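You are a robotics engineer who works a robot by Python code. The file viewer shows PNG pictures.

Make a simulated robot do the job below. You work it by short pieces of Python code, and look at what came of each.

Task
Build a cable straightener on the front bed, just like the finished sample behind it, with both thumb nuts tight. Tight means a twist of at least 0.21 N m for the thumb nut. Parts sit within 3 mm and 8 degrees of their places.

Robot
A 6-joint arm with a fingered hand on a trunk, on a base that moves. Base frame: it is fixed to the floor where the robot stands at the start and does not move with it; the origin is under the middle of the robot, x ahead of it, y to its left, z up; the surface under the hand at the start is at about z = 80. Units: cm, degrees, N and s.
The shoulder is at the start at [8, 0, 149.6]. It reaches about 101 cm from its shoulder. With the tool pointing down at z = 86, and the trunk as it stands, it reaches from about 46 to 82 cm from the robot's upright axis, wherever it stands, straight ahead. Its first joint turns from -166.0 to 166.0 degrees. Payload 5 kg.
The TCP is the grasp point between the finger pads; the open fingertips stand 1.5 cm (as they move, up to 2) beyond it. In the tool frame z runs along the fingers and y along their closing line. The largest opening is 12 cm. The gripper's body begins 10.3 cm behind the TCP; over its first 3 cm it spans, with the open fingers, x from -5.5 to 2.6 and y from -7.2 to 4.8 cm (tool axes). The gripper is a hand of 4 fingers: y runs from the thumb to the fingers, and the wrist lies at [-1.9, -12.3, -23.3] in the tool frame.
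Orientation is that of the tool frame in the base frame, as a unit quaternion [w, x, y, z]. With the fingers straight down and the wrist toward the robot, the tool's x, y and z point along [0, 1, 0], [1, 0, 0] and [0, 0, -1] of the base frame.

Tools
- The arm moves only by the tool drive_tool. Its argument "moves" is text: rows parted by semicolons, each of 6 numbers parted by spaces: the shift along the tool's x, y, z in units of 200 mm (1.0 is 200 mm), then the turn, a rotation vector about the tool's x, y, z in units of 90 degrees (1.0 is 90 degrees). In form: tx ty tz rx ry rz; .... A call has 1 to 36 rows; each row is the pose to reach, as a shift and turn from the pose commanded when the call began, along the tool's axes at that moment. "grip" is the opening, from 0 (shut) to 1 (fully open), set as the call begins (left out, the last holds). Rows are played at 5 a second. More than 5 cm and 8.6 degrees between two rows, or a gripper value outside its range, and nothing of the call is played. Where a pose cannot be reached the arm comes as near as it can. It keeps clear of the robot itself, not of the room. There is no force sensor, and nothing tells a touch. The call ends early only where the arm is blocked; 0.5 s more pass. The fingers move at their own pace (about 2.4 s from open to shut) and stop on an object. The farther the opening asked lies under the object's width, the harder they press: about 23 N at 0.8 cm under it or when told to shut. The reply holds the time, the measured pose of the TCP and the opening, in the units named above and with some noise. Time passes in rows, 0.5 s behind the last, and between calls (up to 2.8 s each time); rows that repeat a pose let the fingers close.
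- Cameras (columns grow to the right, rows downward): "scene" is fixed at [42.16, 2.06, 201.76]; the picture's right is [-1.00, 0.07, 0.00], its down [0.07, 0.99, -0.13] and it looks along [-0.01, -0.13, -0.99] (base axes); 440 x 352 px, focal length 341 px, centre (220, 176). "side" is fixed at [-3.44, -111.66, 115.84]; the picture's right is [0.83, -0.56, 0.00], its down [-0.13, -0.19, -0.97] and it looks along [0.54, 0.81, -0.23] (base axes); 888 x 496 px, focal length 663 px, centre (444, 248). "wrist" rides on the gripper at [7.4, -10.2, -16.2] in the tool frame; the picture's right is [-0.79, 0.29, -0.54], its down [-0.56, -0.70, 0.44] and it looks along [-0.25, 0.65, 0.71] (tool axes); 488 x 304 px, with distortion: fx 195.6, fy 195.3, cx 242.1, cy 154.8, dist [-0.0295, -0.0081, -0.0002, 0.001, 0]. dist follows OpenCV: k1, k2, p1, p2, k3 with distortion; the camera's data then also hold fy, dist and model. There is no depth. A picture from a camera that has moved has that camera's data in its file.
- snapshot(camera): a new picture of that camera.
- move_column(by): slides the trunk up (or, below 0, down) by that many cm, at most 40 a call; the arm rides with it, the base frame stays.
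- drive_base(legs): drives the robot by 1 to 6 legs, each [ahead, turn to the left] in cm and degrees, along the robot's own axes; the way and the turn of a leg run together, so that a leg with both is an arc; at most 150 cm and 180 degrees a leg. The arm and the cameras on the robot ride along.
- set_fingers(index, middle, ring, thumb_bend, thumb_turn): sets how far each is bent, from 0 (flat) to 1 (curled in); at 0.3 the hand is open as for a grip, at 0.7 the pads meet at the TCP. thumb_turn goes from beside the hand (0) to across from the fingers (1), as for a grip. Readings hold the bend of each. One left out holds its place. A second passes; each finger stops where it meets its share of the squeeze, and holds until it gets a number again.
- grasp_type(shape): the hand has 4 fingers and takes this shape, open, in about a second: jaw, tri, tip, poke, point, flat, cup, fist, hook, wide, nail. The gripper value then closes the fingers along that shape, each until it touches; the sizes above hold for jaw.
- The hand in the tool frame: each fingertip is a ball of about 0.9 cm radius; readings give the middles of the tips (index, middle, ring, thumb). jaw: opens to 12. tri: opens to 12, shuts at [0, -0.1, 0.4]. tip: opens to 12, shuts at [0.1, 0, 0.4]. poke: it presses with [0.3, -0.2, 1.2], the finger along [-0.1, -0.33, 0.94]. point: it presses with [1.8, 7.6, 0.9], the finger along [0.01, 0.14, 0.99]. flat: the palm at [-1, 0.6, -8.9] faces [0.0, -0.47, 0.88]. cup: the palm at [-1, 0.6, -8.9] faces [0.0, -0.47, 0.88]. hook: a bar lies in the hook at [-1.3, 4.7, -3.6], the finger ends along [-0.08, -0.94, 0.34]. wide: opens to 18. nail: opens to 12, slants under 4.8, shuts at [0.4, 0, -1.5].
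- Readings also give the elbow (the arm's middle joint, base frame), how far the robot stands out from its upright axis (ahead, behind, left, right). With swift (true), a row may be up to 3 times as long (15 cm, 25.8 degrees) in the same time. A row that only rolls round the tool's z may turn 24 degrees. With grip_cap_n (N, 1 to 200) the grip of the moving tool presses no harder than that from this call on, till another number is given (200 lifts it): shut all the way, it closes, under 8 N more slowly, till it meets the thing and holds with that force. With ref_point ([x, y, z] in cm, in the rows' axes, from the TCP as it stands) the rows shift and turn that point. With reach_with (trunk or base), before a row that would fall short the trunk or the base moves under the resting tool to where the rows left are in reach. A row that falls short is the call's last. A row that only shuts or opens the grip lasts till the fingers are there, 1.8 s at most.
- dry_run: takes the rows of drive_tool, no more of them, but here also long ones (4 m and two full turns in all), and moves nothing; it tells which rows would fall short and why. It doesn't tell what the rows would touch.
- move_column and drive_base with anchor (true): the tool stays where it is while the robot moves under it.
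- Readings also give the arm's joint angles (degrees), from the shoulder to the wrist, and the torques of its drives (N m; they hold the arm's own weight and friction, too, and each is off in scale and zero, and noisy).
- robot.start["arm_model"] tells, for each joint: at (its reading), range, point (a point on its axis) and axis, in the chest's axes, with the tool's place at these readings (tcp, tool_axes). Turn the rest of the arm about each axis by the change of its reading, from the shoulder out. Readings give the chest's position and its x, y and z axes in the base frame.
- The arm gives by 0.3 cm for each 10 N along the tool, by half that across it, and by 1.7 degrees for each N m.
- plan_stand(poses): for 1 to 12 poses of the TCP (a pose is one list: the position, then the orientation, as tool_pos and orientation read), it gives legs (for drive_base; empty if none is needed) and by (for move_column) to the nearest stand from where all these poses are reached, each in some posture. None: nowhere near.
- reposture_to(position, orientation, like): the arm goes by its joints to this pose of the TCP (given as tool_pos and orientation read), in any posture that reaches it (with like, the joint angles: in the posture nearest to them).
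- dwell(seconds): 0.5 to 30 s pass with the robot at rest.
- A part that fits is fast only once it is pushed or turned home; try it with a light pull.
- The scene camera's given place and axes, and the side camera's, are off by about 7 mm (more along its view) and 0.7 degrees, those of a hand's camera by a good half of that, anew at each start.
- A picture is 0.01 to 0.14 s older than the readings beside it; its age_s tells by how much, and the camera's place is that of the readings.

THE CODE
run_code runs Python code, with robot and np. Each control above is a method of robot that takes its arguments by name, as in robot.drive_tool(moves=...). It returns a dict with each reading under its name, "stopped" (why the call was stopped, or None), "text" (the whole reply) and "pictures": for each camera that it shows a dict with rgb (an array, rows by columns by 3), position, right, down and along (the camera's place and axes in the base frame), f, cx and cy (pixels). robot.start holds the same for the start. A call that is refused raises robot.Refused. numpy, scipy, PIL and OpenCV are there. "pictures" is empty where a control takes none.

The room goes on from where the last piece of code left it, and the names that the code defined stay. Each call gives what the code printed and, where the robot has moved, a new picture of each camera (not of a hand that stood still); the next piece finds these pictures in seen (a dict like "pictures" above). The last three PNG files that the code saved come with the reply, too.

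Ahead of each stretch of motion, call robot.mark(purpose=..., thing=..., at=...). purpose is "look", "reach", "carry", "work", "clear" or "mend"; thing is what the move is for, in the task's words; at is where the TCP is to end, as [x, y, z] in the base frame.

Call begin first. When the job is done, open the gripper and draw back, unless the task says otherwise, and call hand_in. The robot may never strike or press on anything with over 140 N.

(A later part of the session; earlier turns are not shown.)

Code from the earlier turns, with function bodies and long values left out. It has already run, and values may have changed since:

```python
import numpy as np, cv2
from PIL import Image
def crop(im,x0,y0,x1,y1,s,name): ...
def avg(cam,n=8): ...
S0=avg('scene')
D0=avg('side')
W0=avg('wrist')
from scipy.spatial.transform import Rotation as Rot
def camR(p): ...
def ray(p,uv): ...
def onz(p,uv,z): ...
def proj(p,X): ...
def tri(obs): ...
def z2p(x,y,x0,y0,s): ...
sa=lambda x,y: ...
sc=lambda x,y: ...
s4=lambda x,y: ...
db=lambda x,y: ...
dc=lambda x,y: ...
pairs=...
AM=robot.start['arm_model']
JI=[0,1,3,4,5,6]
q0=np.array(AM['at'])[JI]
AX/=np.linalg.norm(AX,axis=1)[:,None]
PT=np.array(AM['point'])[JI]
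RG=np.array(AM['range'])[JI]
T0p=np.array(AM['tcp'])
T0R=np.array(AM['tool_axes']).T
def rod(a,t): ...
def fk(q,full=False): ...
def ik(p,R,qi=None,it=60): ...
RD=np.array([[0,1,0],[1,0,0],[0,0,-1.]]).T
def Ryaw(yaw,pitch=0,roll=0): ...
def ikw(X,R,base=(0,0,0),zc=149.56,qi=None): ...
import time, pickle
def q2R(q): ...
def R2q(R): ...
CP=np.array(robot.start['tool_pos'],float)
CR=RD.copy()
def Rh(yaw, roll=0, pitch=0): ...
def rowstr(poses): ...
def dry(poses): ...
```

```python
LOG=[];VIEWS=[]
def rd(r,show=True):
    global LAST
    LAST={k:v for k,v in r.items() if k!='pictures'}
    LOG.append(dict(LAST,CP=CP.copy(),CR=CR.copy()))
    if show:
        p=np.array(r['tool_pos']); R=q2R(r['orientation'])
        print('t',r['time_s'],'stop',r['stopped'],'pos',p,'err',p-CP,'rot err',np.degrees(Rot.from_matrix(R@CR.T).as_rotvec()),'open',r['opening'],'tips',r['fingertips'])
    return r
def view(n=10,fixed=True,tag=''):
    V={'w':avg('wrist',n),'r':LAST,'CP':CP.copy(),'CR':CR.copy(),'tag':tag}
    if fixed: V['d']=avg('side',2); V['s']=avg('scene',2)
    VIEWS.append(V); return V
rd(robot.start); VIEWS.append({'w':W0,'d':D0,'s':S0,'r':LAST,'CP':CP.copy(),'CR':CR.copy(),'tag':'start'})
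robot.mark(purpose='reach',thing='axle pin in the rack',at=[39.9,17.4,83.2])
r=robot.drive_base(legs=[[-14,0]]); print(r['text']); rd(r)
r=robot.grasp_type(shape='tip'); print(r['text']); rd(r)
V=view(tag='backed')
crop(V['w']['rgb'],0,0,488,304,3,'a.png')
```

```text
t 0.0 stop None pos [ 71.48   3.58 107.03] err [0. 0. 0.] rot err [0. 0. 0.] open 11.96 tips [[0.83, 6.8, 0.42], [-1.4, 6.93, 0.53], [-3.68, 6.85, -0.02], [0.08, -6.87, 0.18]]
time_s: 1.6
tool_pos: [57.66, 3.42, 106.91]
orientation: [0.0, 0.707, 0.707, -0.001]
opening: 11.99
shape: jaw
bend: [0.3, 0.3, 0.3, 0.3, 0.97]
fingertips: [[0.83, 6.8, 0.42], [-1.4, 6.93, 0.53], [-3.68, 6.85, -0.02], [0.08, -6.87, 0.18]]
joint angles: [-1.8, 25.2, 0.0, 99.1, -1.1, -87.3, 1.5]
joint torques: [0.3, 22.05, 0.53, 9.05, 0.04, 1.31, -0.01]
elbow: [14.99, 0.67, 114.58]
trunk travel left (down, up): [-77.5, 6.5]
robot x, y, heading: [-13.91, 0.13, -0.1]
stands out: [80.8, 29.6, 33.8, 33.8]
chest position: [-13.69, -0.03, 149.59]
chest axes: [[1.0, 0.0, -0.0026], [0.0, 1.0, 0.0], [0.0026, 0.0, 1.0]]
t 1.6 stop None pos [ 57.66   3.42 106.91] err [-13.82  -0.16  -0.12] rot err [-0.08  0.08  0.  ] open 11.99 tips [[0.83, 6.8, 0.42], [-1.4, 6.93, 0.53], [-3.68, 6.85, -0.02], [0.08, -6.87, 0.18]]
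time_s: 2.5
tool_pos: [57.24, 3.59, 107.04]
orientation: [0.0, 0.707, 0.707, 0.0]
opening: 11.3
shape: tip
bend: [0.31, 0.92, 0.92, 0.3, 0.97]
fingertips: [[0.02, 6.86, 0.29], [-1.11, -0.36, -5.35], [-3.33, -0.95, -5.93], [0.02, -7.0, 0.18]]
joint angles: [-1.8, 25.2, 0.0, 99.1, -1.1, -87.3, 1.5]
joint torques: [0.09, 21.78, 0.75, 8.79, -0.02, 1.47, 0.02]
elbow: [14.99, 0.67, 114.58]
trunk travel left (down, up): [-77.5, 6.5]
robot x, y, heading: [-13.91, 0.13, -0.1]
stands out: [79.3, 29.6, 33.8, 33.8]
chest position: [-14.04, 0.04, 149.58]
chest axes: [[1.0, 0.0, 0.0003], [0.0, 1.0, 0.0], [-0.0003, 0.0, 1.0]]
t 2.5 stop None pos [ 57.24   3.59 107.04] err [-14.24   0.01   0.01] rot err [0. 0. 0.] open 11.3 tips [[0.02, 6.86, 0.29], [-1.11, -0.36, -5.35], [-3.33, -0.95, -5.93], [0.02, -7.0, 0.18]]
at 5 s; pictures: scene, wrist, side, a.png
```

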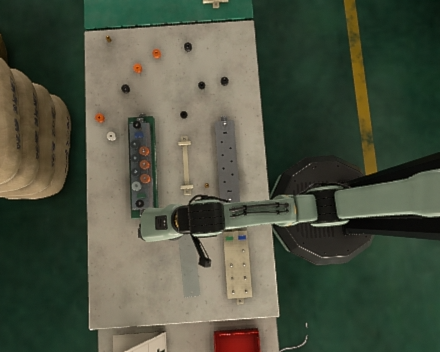

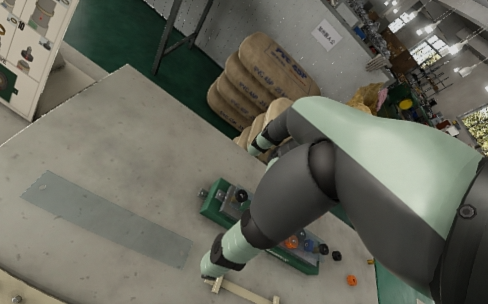

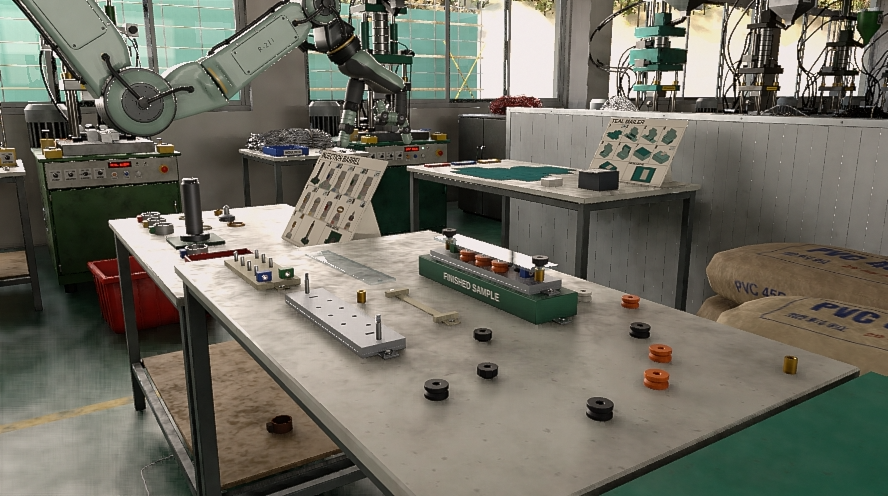

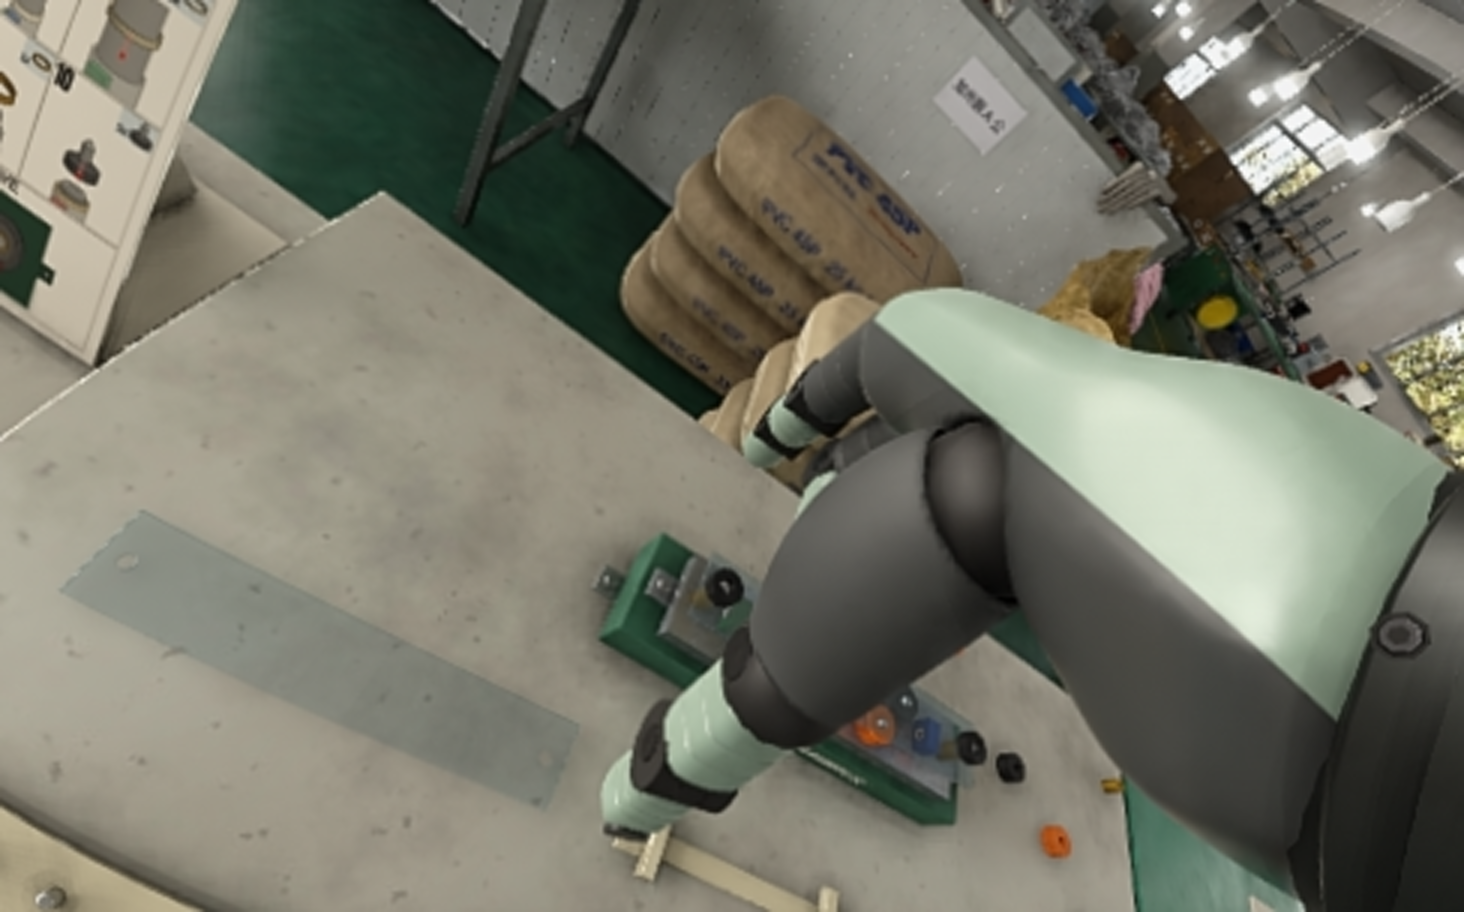

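```python
print(V['w']['position'],V['w']['along'])
from scipy.spatial.transform import Slerp
def seg(p0,R0,p1,R1,v=4.0,w=7.0,ease=True,n=None):
    p0=np.array(p0,float);p1=np.array(p1,float)
    rv=Rot.from_matrix(R0.T@R1).as_rotvec(); k=1.45 if ease else 1
    if n is None: n=max(1,int(np.ceil(k*max(np.linalg.norm(p1-p0)/v,np.degrees(np.linalg.norm(rv))/w)-1e-6)))
    out=[]
    for i in range(1,n+1):
        s=i/n
        if ease: s=s*s*(3-2*s)
        out.append((p0+s*(p1-p0),R0@Rot.from_rotvec(rv*s).as_matrix()))
    return out
def play(poses,grip=None,show=True,**kw):
    global CP,CR
    a=dict(moves=rowstr(poses),**kw)
    if grip is not None: a['grip']=float(grip)
    r=robot.drive_tool(**a)
    CP,CR=np.array(poses[-1][0],float),poses[-1][1].copy()
    rd(r,show)
    if r['stopped']: print('STOPPED',r['text'])
    return r
def go(p,R=None,grip=None,v=4.0,w=7.0,hold=0,**kw):
    R=CR if R is None else R
    ps=seg(CP,CR,p,R,v,w); ps+= [ps[-1]]*hold
    return play(ps,grip,**kw)
CP=np.array([57.3,3.59,107.03])
r=go([44,20,96],Rh(0,18),grip=0.2); print(r['text'])
V=view(tag='way1'); print(V['w']['position'],r['pictures']['wrist']['position'] if r['pictures'] else None)
crop(V['w']['rgb'],0,0,488,304,3,'a.png')
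```

```text
[ 47.24  10.91 123.22] [ 0.65 -0.25 -0.71]
t 9.0 stop None pos [44.   20.03 95.91] err [ 0.    0.03 -0.09] rot err [ 0.1  -0.17 -0.05] open 2.6 tips [[0.13, 1.89, 0.5], [-1.03, -0.4, -5.64], [-3.34, -0.77, -6.6], [-0.02, -2.41, 0.28]]
time_s: 9.0
tool_pos: [44.0, 20.03, 95.91]
orientation: [0.111, 0.699, 0.698, -0.109]
opening: 2.6
shape: tip
bend: [0.62, 0.93, 0.95, 0.6, 1.0]
fingertips: [[0.13, 1.89, 0.5], [-1.03, -0.4, -5.64], [-3.34, -0.77, -6.6], [-0.02, -2.41, 0.28]]
joint angles: [-33.9, 12.0, 0.0, 98.3, -32.8, -85.5, 23.1]
joint torques: [0.38, 16.99, 0.47, 9.63, -1.11, 0.95, -0.01]
elbow: [4.02, 6.87, 110.51]
joints allow a turn about the tool's z of: [70.0, -130.0]
trunk travel left (down, up): [-77.5, 6.5]
robot x, y, heading: [-13.91, 0.13, -0.1]
stands out: [63.3, 29.6, 34.5, 33.8]
chest position: [-14.0, 0.03, 149.58]
chest axes: [[1.0, 0.0, 0.0], [0.0, 1.0, 0.0001], [0.0, -0.0001, 1.0]]
[ 33.87  31.98 108.99] None
at 9 s; pictures: scene, wrist, side, a.png
```

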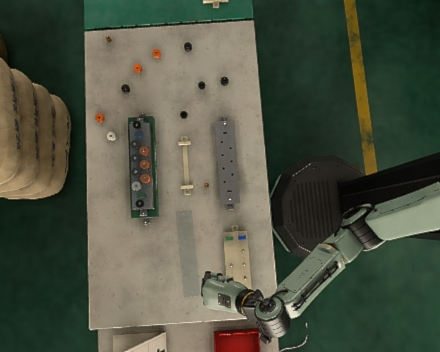

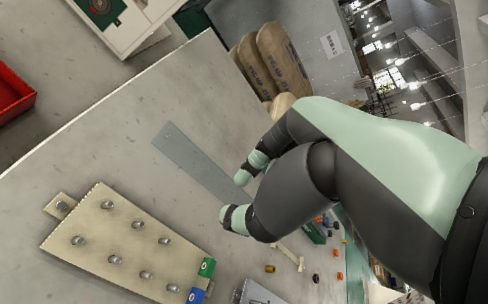

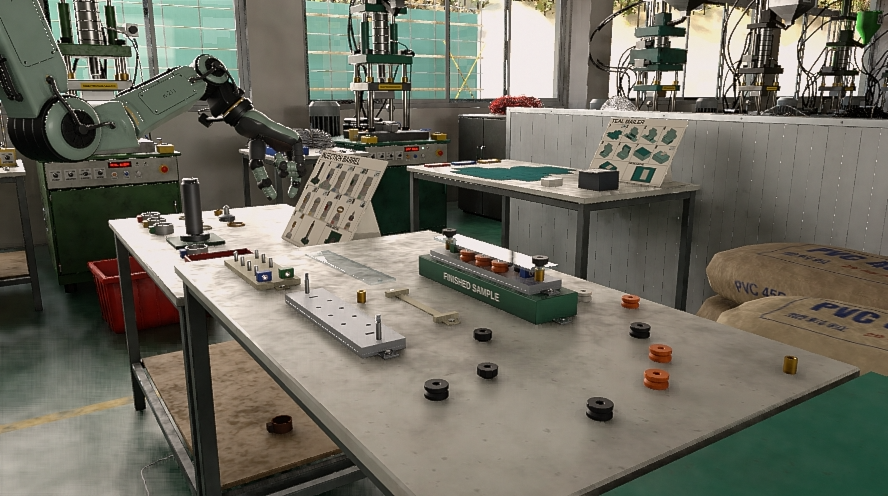

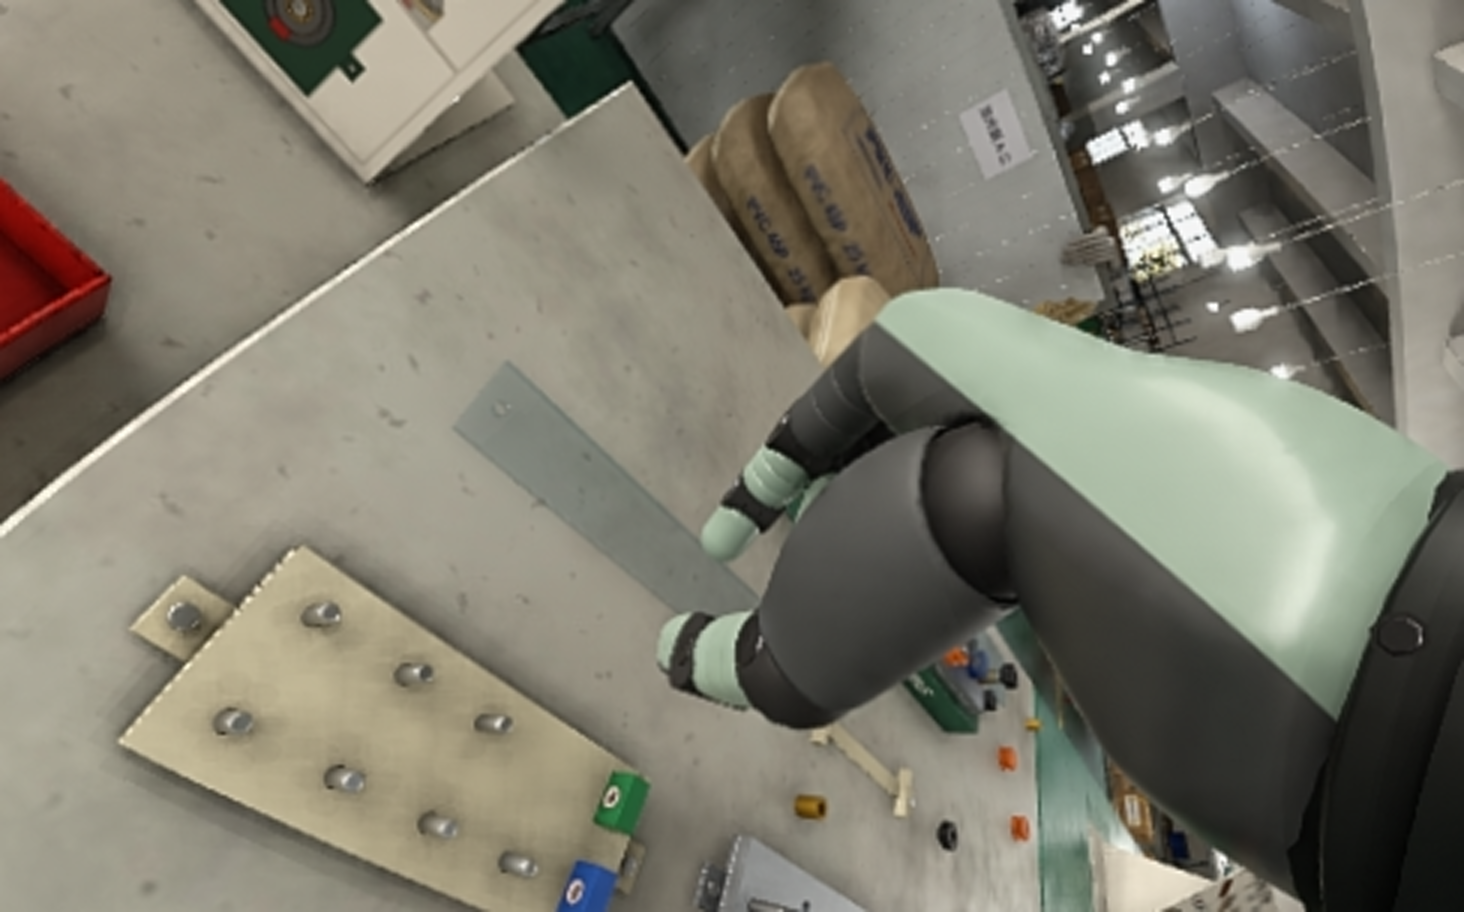

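```python
def show(p,x0,y0,x1,y1,s,name,pts=None,lines=None,gam=1.0,grid=0,circ=None):
    im=p['f32'] if 'f32' in p else p['rgb'].astype(np.float32)
    x0,y0,x1,y1=[int(round(v)) for v in (x0,y0,x1,y1)]
    pad=200; im=cv2.copyMakeBorder(im,pad,pad,pad,pad,cv2.BORDER_CONSTANT)
    c=cv2.resize(im[y0+pad:y1+pad,x0+pad:x1+pad],None,fx=s,fy=s,interpolation=cv2.INTER_CUBIC)
    c=np.ascontiguousarray((255*(np.clip(c,0,255)/255)**gam).astype(np.uint8))
    f=lambda uv:(int(round(((uv[0]-x0+.5)*s-.5)*16)),int(round(((uv[1]-y0+.5)*s-.5)*16)))
    if grid:
        for x in range(-(-x0//grid)*grid,x1,grid):
            a=f((x,y0))[0]//16; cv2.line(c,(a,0),(a,8),(255,255,0),1); cv2.putText(c,str(x),(a-12,20),0,.4,(255,255,0),1,cv2.LINE_AA)
        for y in range(-(-y0//grid)*grid,y1,grid):
            a=f((x0,y))[1]//16; cv2.line(c,(0,a),(8,a),(255,255,0),1); cv2.putText(c,str(y),(10,a+4),0,.4,(255,255,0),1,cv2.LINE_AA)
    for L in (lines or []):
        col=(255,0,0)
        if isinstance(L,tuple): L,col=L
        uv=np.atleast_2d(proj(p,L)); cv2.polylines(c,[np.array([f(u) for u in uv],np.int32)],False,col,1,cv2.LINE_AA,4)
    if pts is not None and len(pts):
        for u in np.atleast_2d(proj(p,pts)): cv2.circle(c,f(u),32,(255,0,0),-1,cv2.LINE_AA,4)
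    if name: Image.fromarray(c).save(name)
    return c
def circle(c,r,n=(0,0,1),k=32):
    n=np.array(n,float);n/=np.linalg.norm(n); a=np.cross(n,[1,0,0] if abs(n[0])<.9 else [0,1,0]);a/=np.linalg.norm(a);b=np.cross(n,a)
    t=np.linspace(0,2*np.pi,k+1)[:,None]; return np.array(c)+r*(np.cos(t)*a+np.sin(t)*b)
def sphere(p,c,r): return circle(c,r,np.array(c)-p['position'])
def tipsw(V):
    r=V['r']; return np.array(r['tool_pos'])+np.array(r['fingertips'])@q2R(r['orientation']).T
T=tipsw(V)
rack=[[x,y,83.3] for x in (35.45,39.85) for y in (13,17.4,21.85,26.28)]
show(V['w'],30,150,290,304,5,'a.png',pts=rack,lines=[sphere(V['w'],T[i],.9) for i in (0,3)],grid=20)
show(V['d'],230,110,330,220,9,'b.png',lines=[sphere(V['d'],T[i],.9) for i in (0,3)],grid=20)
show(V['s'],120,105,260,260,7,'c.png',grid=20)
for v in VIEWS:
    R=q2R(v['r']['orientation']); print(R.T@(v['w']['position']-v['r']['tool_pos']), np.degrees(Rot.from_matrix(R.T@camR(v['w'])).as_rotvec()))
```

```text
[  7.38 -10.3  -16.12] [-34.78  48.13 140.59]
[  7.32 -10.   -16.18] [-34.92  47.98 140.58]
[  7.33 -10.1  -16.15] [-34.86  48.12 140.5 ]
at 9 s; pictures: a.png, b.png, c.png
```

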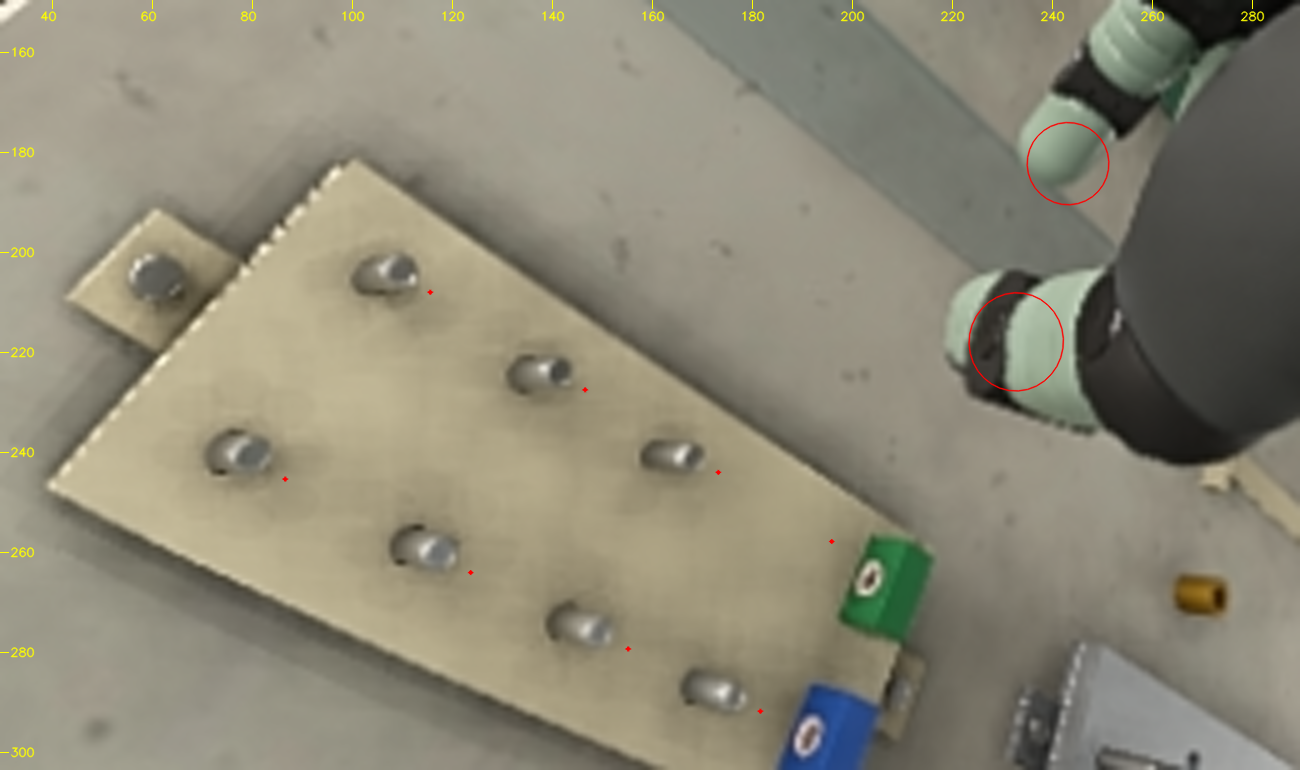

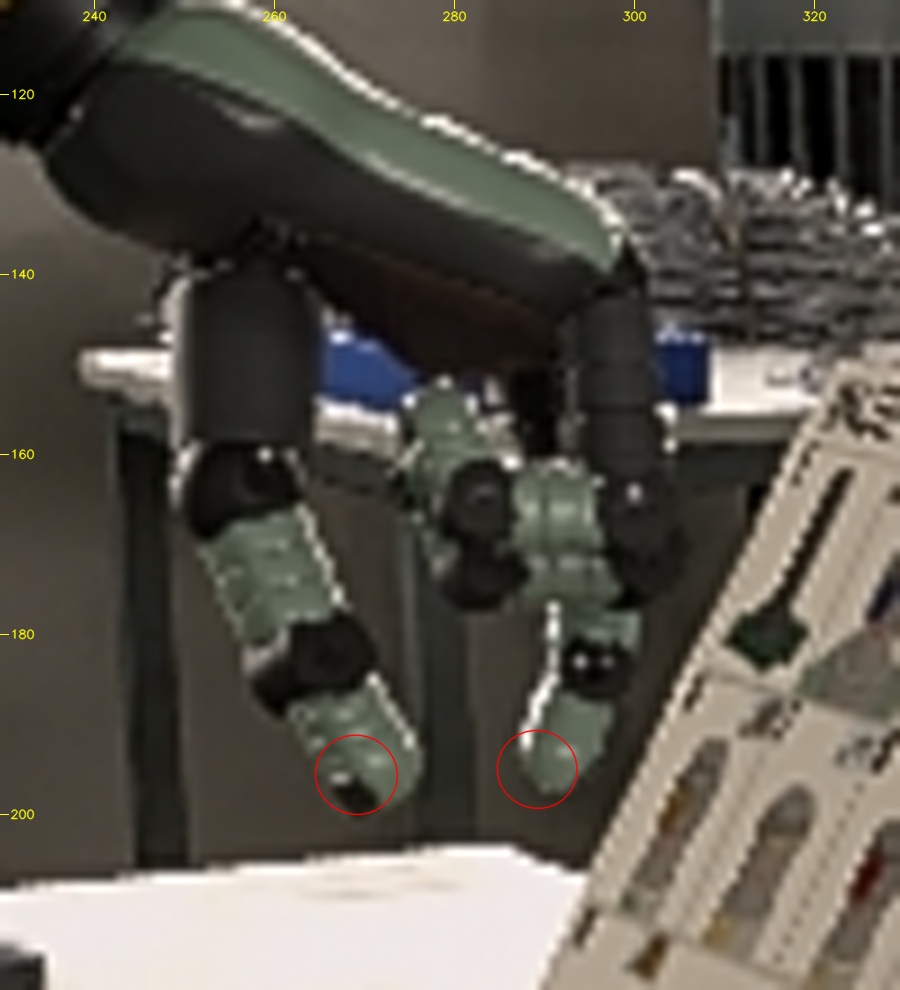

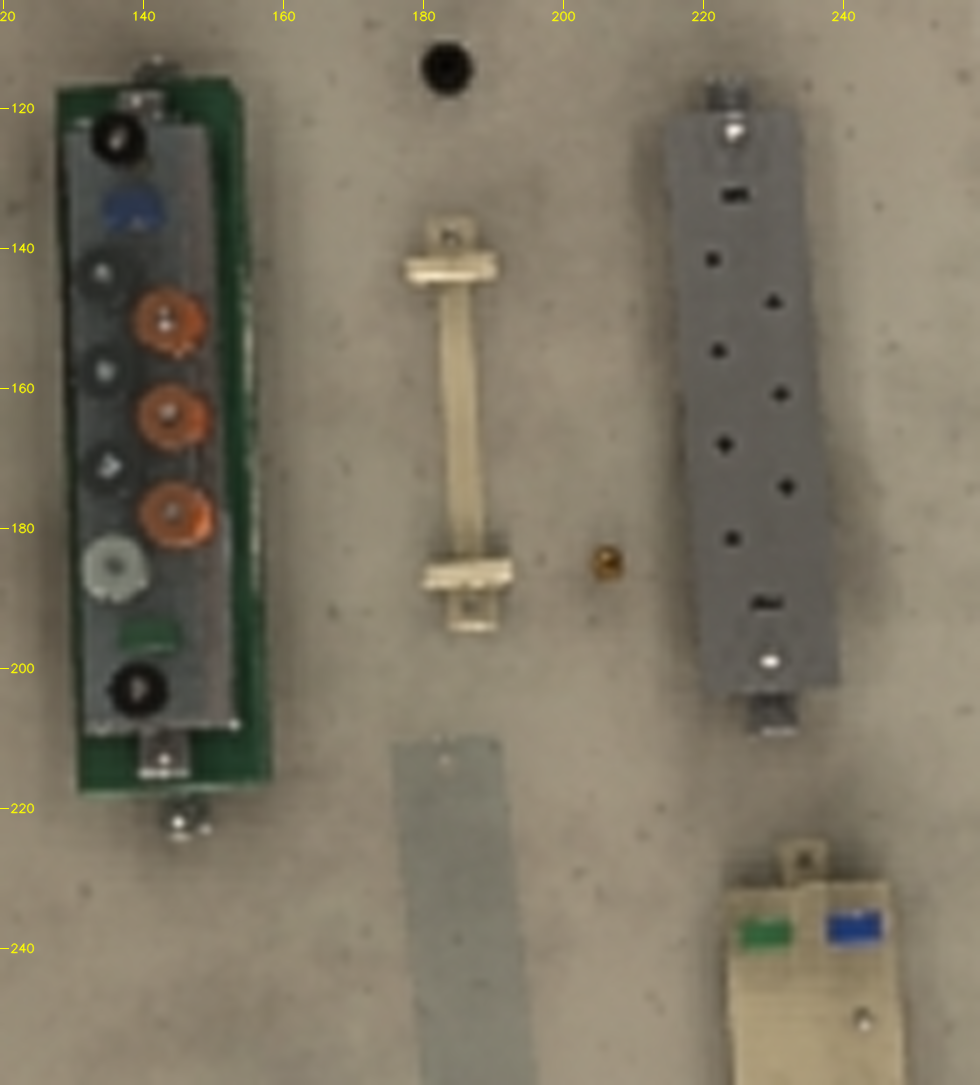

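```python
r=go([39.9,26.6,86.5],Rh(0,30),grip=0.15)
V=view(tag='above pinF'); T=tipsw(V)
R=q2R(LAST['orientation']); print(R.T@(V['w']['position']-LAST['tool_pos']), CR.T@(V['w']['position']-CP), np.degrees(Rot.from_matrix(CR.T@camR(V['w'])).as_rotvec()))
show(V['w'],130,150,330,304,7,'a.png',pts=rack,lines=[sphere(V['w'],T[i],.9) for i in (0,3)],grid=20)
show(V['d'],210,200,310,300,9,'b.png',lines=[sphere(V['d'],T[i],.9) for i in (0,3)],grid=20)
```

```text
t 10.5 stop None pos [39.99 26.69 86.69] err [0.09 0.09 0.19] rot err [-0.08  0.08 -0.02] open 1.71 tips [[0.18, 1.79, 0.53], [-1.15, -0.51, -5.62], [-3.34, -0.77, -6.6], [0.02, -1.94, 0.29]]
[  7.22 -10.28 -15.96] [  7.22 -10.17 -16.18] [-35.02  47.93 140.36]
at 10 s; pictures: scene, wrist, side, a.png, b.png
```

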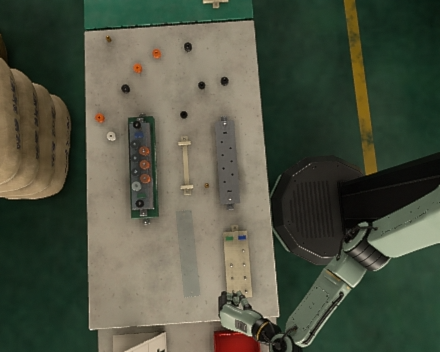

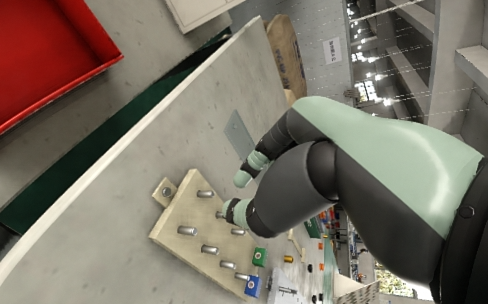

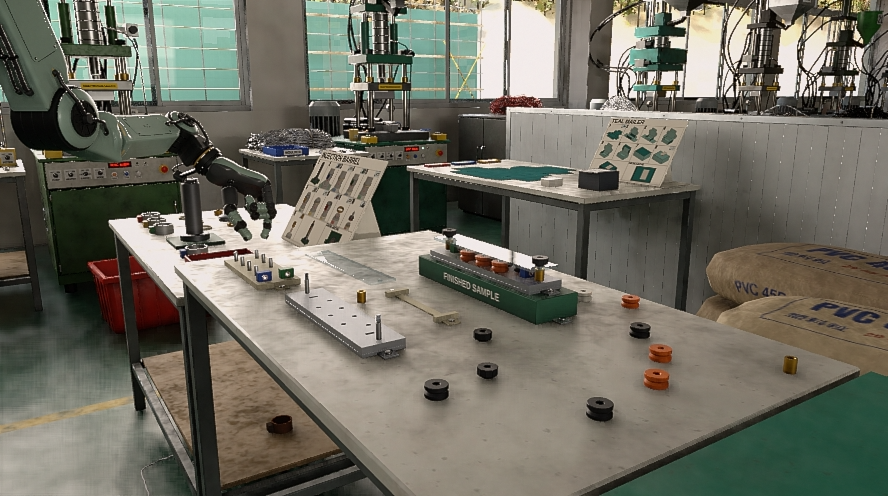

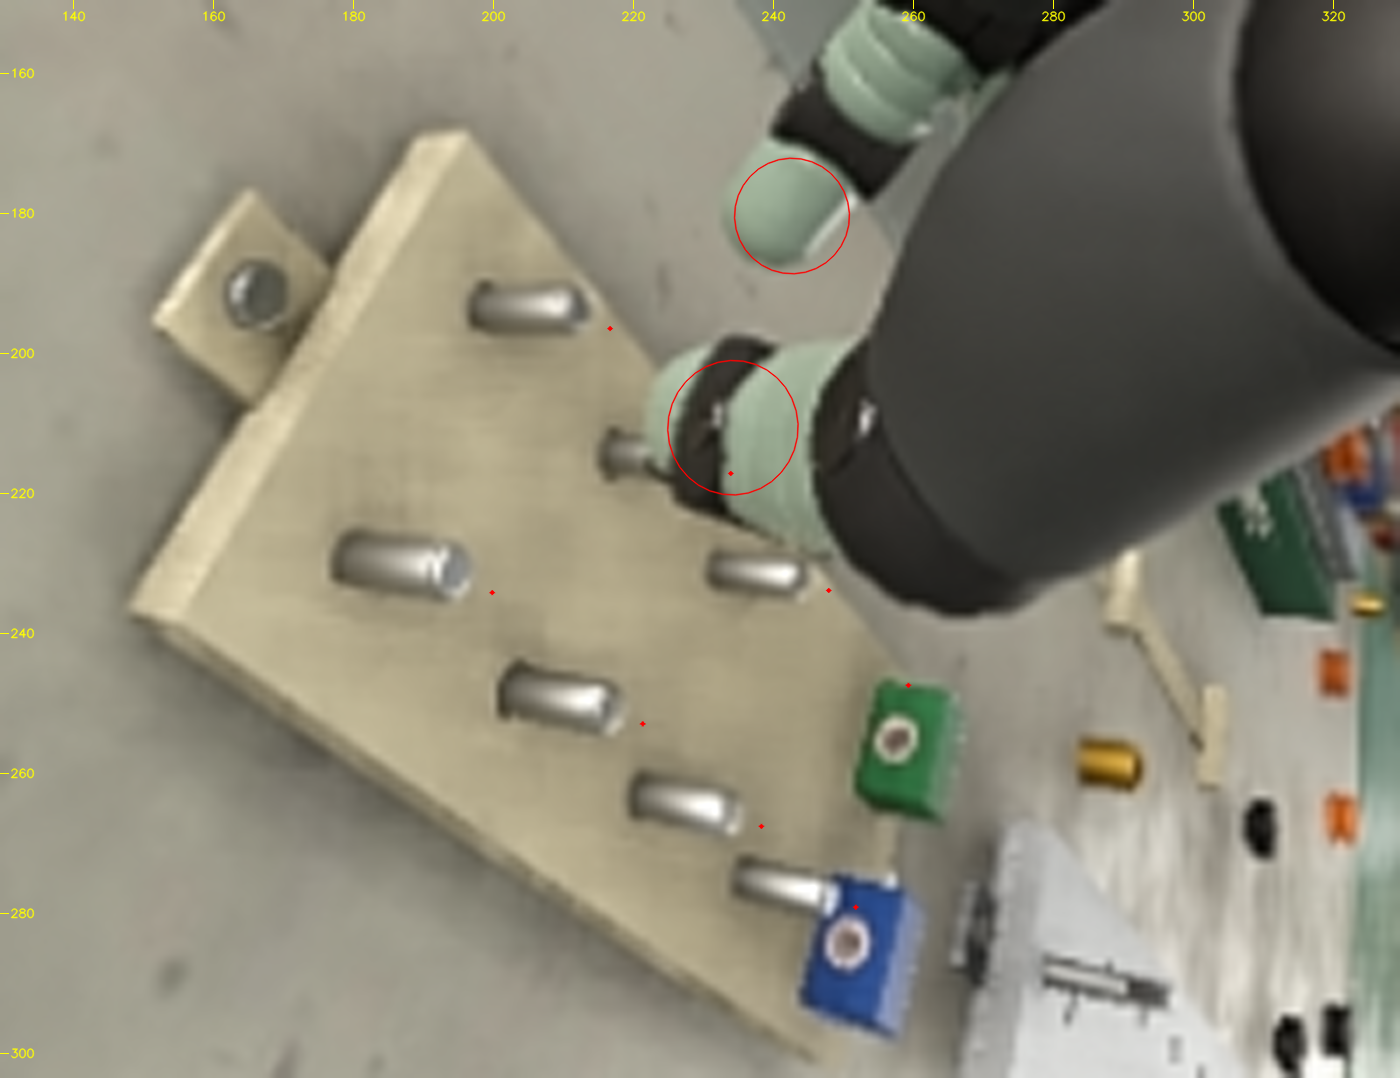

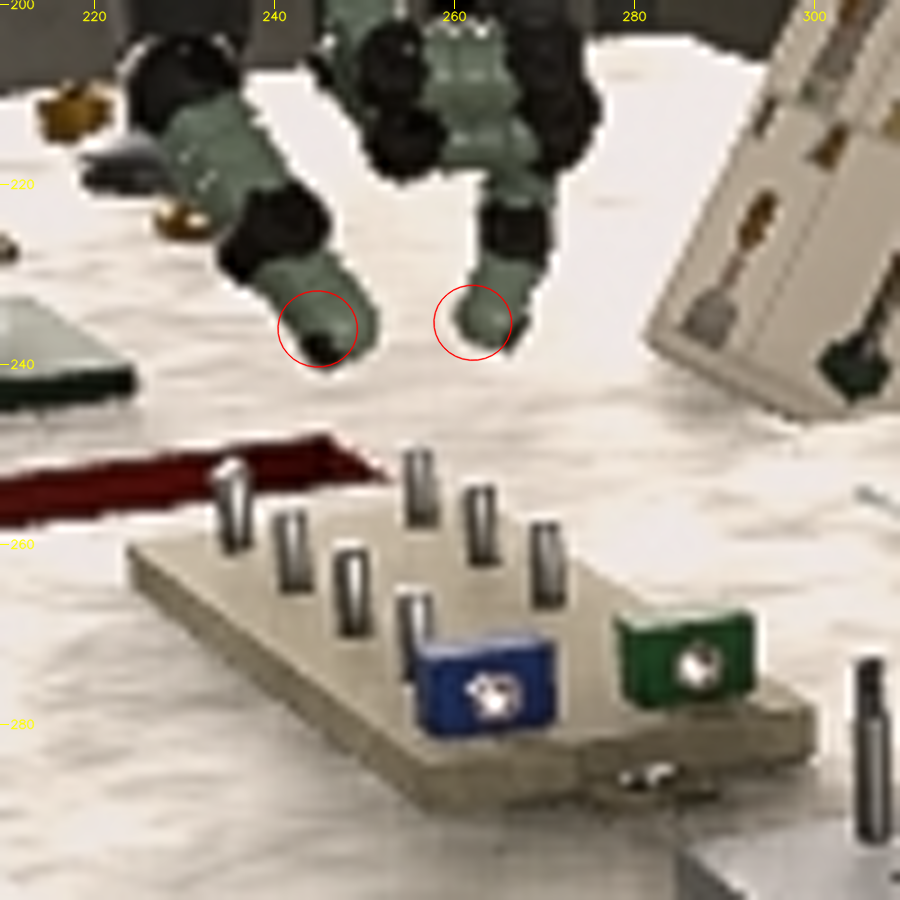

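```python
def rect(p,x0,x1,y0,y1,z,res=0.1,col=False):
    xs=np.arange(x1,x0,-res); ys=np.arange(y1,y0,-res)
    X,Y=np.meshgrid(xs,ys,indexing='ij'); Pw=np.c_[X.ravel(),Y.ravel(),np.full(X.size,z)]
    c=(Pw-p['position'])@camR(p); ok=(c[:,2]>1)&(np.hypot(c[:,0],c[:,1])<1.7*c[:,2])
    uv=proj(p,Pw); uv[~ok]=-100
    im=p['f32'] if col else p['f32'].mean(2)
    out=cv2.remap(im,uv[:,0].reshape(X.shape).astype(np.float32),uv[:,1].reshape(X.shape).astype(np.float32),cv2.INTER_CUBIC,borderValue=0)
    return out
ims=[rect(v['w'],22,92,-25,40,80,.1,True) for v in VIEWS]
Image.fromarray(np.clip(np.vstack([np.hstack(ims[:2]),np.hstack(ims[2:])]),0,255).astype(np.uint8)).save('a.png')
```

```text
at 10 s; pictures: a.png
```

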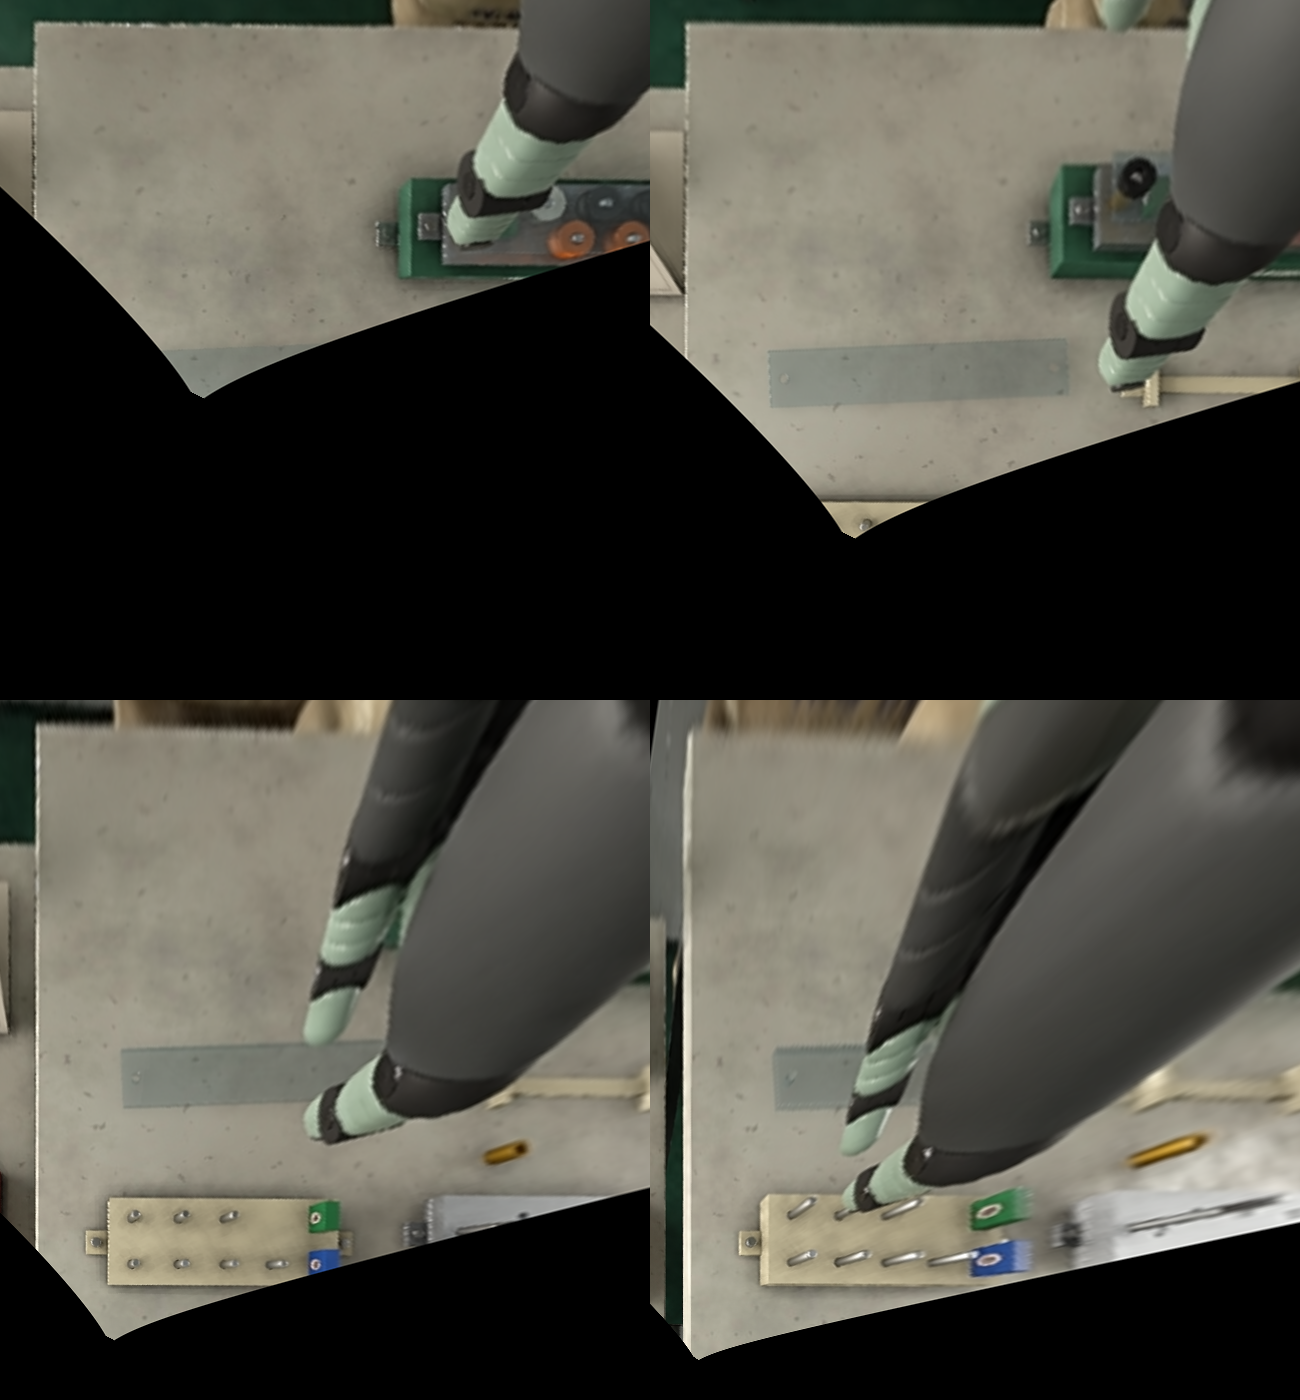

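```python
MT0=np.array([7.33,-10.17,-16.17]); MR0=Rot.from_rotvec(np.radians([-34.89,48.05,140.52])).as_matrix()
CAL={'mount':np.zeros(6),'d':np.zeros(6),'s':np.zeros(6),'zt':80.0}
def rv(v): return cv2.Rodrigues(np.radians(np.array(v,float)))[0]
def setcam(p,pos,R):
    q=dict(p); q['position']=np.array(pos); q['right'],q['down'],q['along']=R.T; return q
def camR(p):
    return np.array([p['right'],p['down'],p['along']]).T
def orth(R):
    u,s,vt=np.linalg.svd(R); return u@vt
def handprior(V):
    w=V['w']; Rc=orth(camR(w))@MR0.T; pc=w['position']-Rc@MT0
    Rr=q2R(V['r']['orientation']); pr=np.array(V['r']['tool_pos'])
    Ps=[pc,pr];Rs=[Rc,Rr]
    if np.linalg.norm(V['CP']-pr)<0.45 and V['tag'] not in('start','backed'): Ps+=[V['CP']]*2; Rs+=[V['CR']]*2
    return np.mean(Ps,0),orth(np.mean(Rs,0))
def hand(V,d=None):
    if 'hp' not in V: V['hp']=handprior(V)
    d=V.get('dh',np.zeros(6)) if d is None else d
    return V['hp'][0]+d[:3], rv(d[3:])@V['hp'][1]
def wcam(V,d=None,m=None):
    m=CAL['mount'] if m is None else m
    p,R=hand(V,d); return setcam(V['w'],p+R@(MT0+m[:3]),R@rv(m[3:])@MR0)
def fcam(p,k,d=None):
    d=CAL[k] if d is None else d; b=S0 if k=='s' else D0
    return setcam(p,b['position']+d[:3],rv(d[3:])@orth(camR(b)))
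def normxy(p,uv):
    uv=np.atleast_2d(np.array(uv,float))
    if 'dist' in p:
        K=np.array([[p['f'],0,p['cx']],[0,p['fy'],p['cy']],[0,0,1]])
        xy=cv2.undistortPointsIter(uv[:,None,:],K,np.array(p['dist']),None,None,(3,30,1e-9))[:,0] if hasattr(cv2,'undistortPointsIter') else cv2.undistortPoints(uv[:,None,:],K,np.array(p['dist']))[:,0]
    else: xy=(uv-[p['cx'],p['cy']])/p['f']
    return np.c_[xy,np.ones(len(xy))]
def onzv(p,n,z):
    d=n@camR(p).T; return p['position']+d*((z-p['position'][2])/d[:,2])[:,None]
# hand mask in wrist image
HM=np.zeros((304,488),np.uint8); cv2.fillPoly(HM,[np.array([(296,88),(340,92),(400,115),(488,150),(488,304),(420,304),(340,250),(325,222),(270,244),(225,232),(212,215),(226,170),(245,135)],np.int32)],1)
HM0=HM.copy(); cv2.fillPoly(HM0,[np.array([(250,200),(270,250),(225,285),(195,285),(195,255)],np.int32)],1)
XR=(24.5,88,-72,35.5)
EXC=[(33,43.5,-36.5,-0.5),(32.5,43,3,33),(50,57,-30,-7),(63,75,-38,3)]
def plane(p,hm=None,z=None,res=.1,sig=1.0):
    z=CAL['zt'] if z is None else z
    xs=np.arange(XR[1],XR[0],-res); ys=np.arange(XR[3],XR[2],-res)
    X,Y=np.meshgrid(xs,ys,indexing='ij'); Pw=np.c_[X.ravel(),Y.ravel(),np.full(X.size,z)]
    c=(Pw-p['position'])@camR(p); dist=np.linalg.norm(c,axis=1); ok=(c[:,2]>1)&(np.hypot(c[:,0],c[:,1])<1.6*c[:,2])
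    uv=proj(p,Pw); uv[~ok]=-100; H,W=p['rgb'].shape[:2]
    mx,my=[uv[:,i].reshape(X.shape).astype(np.float32) for i in (0,1)]
    col=cv2.remap(p['f32'],mx,my,cv2.INTER_CUBIC)
    val=(mx>2)&(mx<W-3)&(my>2)&(my<H-3)
    if hm is not None: val&=cv2.remap(hm,mx,my,cv2.INTER_NEAREST)==0
    gsd=(dist**2/p['f']/(p['position'][2]-z)).reshape(X.shape)
    g=col.mean(2); val&=(g>75)&(g<235)&((col.max(2)-col.min(2))<0.22*g)
    for a,b,c_,d in EXC: val&=~((X>a)&(X<b)&(Y>c_)&(Y<d))
    g=np.log(np.clip(g,20,255)); bp=cv2.GaussianBlur(g,(0,0),sig)-cv2.GaussianBlur(g,(0,0),sig*5)
    return dict(bp=bp.astype(np.float32),val=val,gsd=gsd,X=X,Y=Y,z=z,p=p,res=res)
def match(A,B,h=14,sr=8,thr=.72,maxg=.5,N=250):
    m=A['val']&B['val']&(A['gsd']<maxg)&(B['gsd']<maxg); m=cv2.erode(m.astype(np.uint8),np.ones((2*h+9,2*h+9),np.uint8),borderValue=0)
    k=h+sr+1; m[:k]=0;m[-k:]=0;m[:,:k]=0;m[:,-k:]=0
    if m.sum()<50: return None
    c=cv2.goodFeaturesToTrack(A['bp'],N,.01,14,mask=m,blockSize=9)
    if c is None: return None
    o=[]
    for u,v_ in c[:,0].astype(int):
        s=cv2.matchTemplate(B['bp'][v_-h-sr:v_+h+sr+1,u-h-sr:u+h+sr+1],A['bp'][v_-h:v_+h+1,u-h:u+h+1],cv2.TM_CCOEFF_NORMED)
        i,j=np.unravel_index(s.argmax(),s.shape)
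        if s[i,j]<thr or min(i,j)==0 or max(i,j)==2*sr: continue
        g=np.array([s[i+1,j]-s[i-1,j],s[i,j+1]-s[i,j-1]])/2; xy=(s[i+1,j+1]+s[i-1,j-1]-s[i+1,j-1]-s[i-1,j+1])/4
        Hh=np.array([[s[i+1,j]+s[i-1,j]-2*s[i,j],xy],[xy,s[i,j+1]+s[i,j-1]-2*s[i,j]]])
        if np.linalg.det(Hh)<1e-6: continue
        d=-np.linalg.solve(Hh,g)
        if np.abs(d).max()>1: continue
        d=d+[i-sr,j-sr]; Pa=np.array([A['X'][v_,u],A['Y'][v_,u],A['z']]); Pb=Pa-np.r_[d*A['res'],0]
        o.append(np.r_[proj(A['p'],Pa),proj(B['p'],Pb),max(A['gsd'][v_,u],B['gsd'][v_,u])])
    if len(o)<3: return None
    o=np.array(o); return normxy(A['p'],o[:,:2]),normxy(B['p'],o[:,2:4]),o[:,4]
def cam(k,**kw): return wcam(VIEWS[k]) if not isinstance(k,str) else fcam(SREF if k=='s' else DREF,k)
SREF=VIEWS[3]['s']; DREF=VIEWS[3]['d']
PM={}
def domatch(pairs):
    cache={}
    def pl(k,sig):
        if (k,sig) not in cache: cache[k,sig]=plane(cam(k),None if isinstance(k,str) else (HM0 if k<2 else HM),sig=sig)
        return cache[k,sig]
    for a,b in pairs:
        fx=isinstance(b,str); sig=2.2 if fx else 1.2
        m=match(pl(a,sig),pl(b,sig),h=22 if fx else 14,sr=12 if fx else 9,maxg=.9 if fx else .5)
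        if m is not None: PM[a,b]=m
        print((a,b),0 if m is None else len(m[0]),end='; ')
t=time.time(); domatch([(0,1),(0,2),(1,2),(1,3),(2,3),(0,'s'),(1,'s'),(2,'s'),(3,'s'),(1,'d'),(2,'d')]); print(time.time()-t)
for (a,b),m in PM.items():
    d=onzv(cam(a),m[0],80)-onzv(cam(b),m[1],80); print(a,b,np.median(d,0),d.std(0))
```

```text
(0, 1) 137; (0, 2) 58; (1, 2) 106; (1, 3) 15; (2, 3) 27; (0, 's') 0; (1, 's') 18; (2, 's') 14; (3, 's') 0; (1, 'd') 0; (2, 'd') 0; 3.0266048908233643
0 1 [0.08 0.04 0.  ] [0.04 0.03 0.  ]
0 2 [0.29 0.12 0.  ] [0.1  0.07 0.  ]
1 2 [0.17 0.1  0.  ] [0.11 0.08 0.  ]
1 3 [0.21 0.27 0.  ] [0.22 0.13 0.  ]
2 3 [0.1  0.07 0.  ] [0.17 0.06 0.  ]
1 s [0.3  0.62 0.  ] [0.05 0.08 0.  ]
2 s [0.24 0.53 0.  ] [0.16 0.1  0.  ]
at 10 s; pictures: none, as the robot has not moved
```

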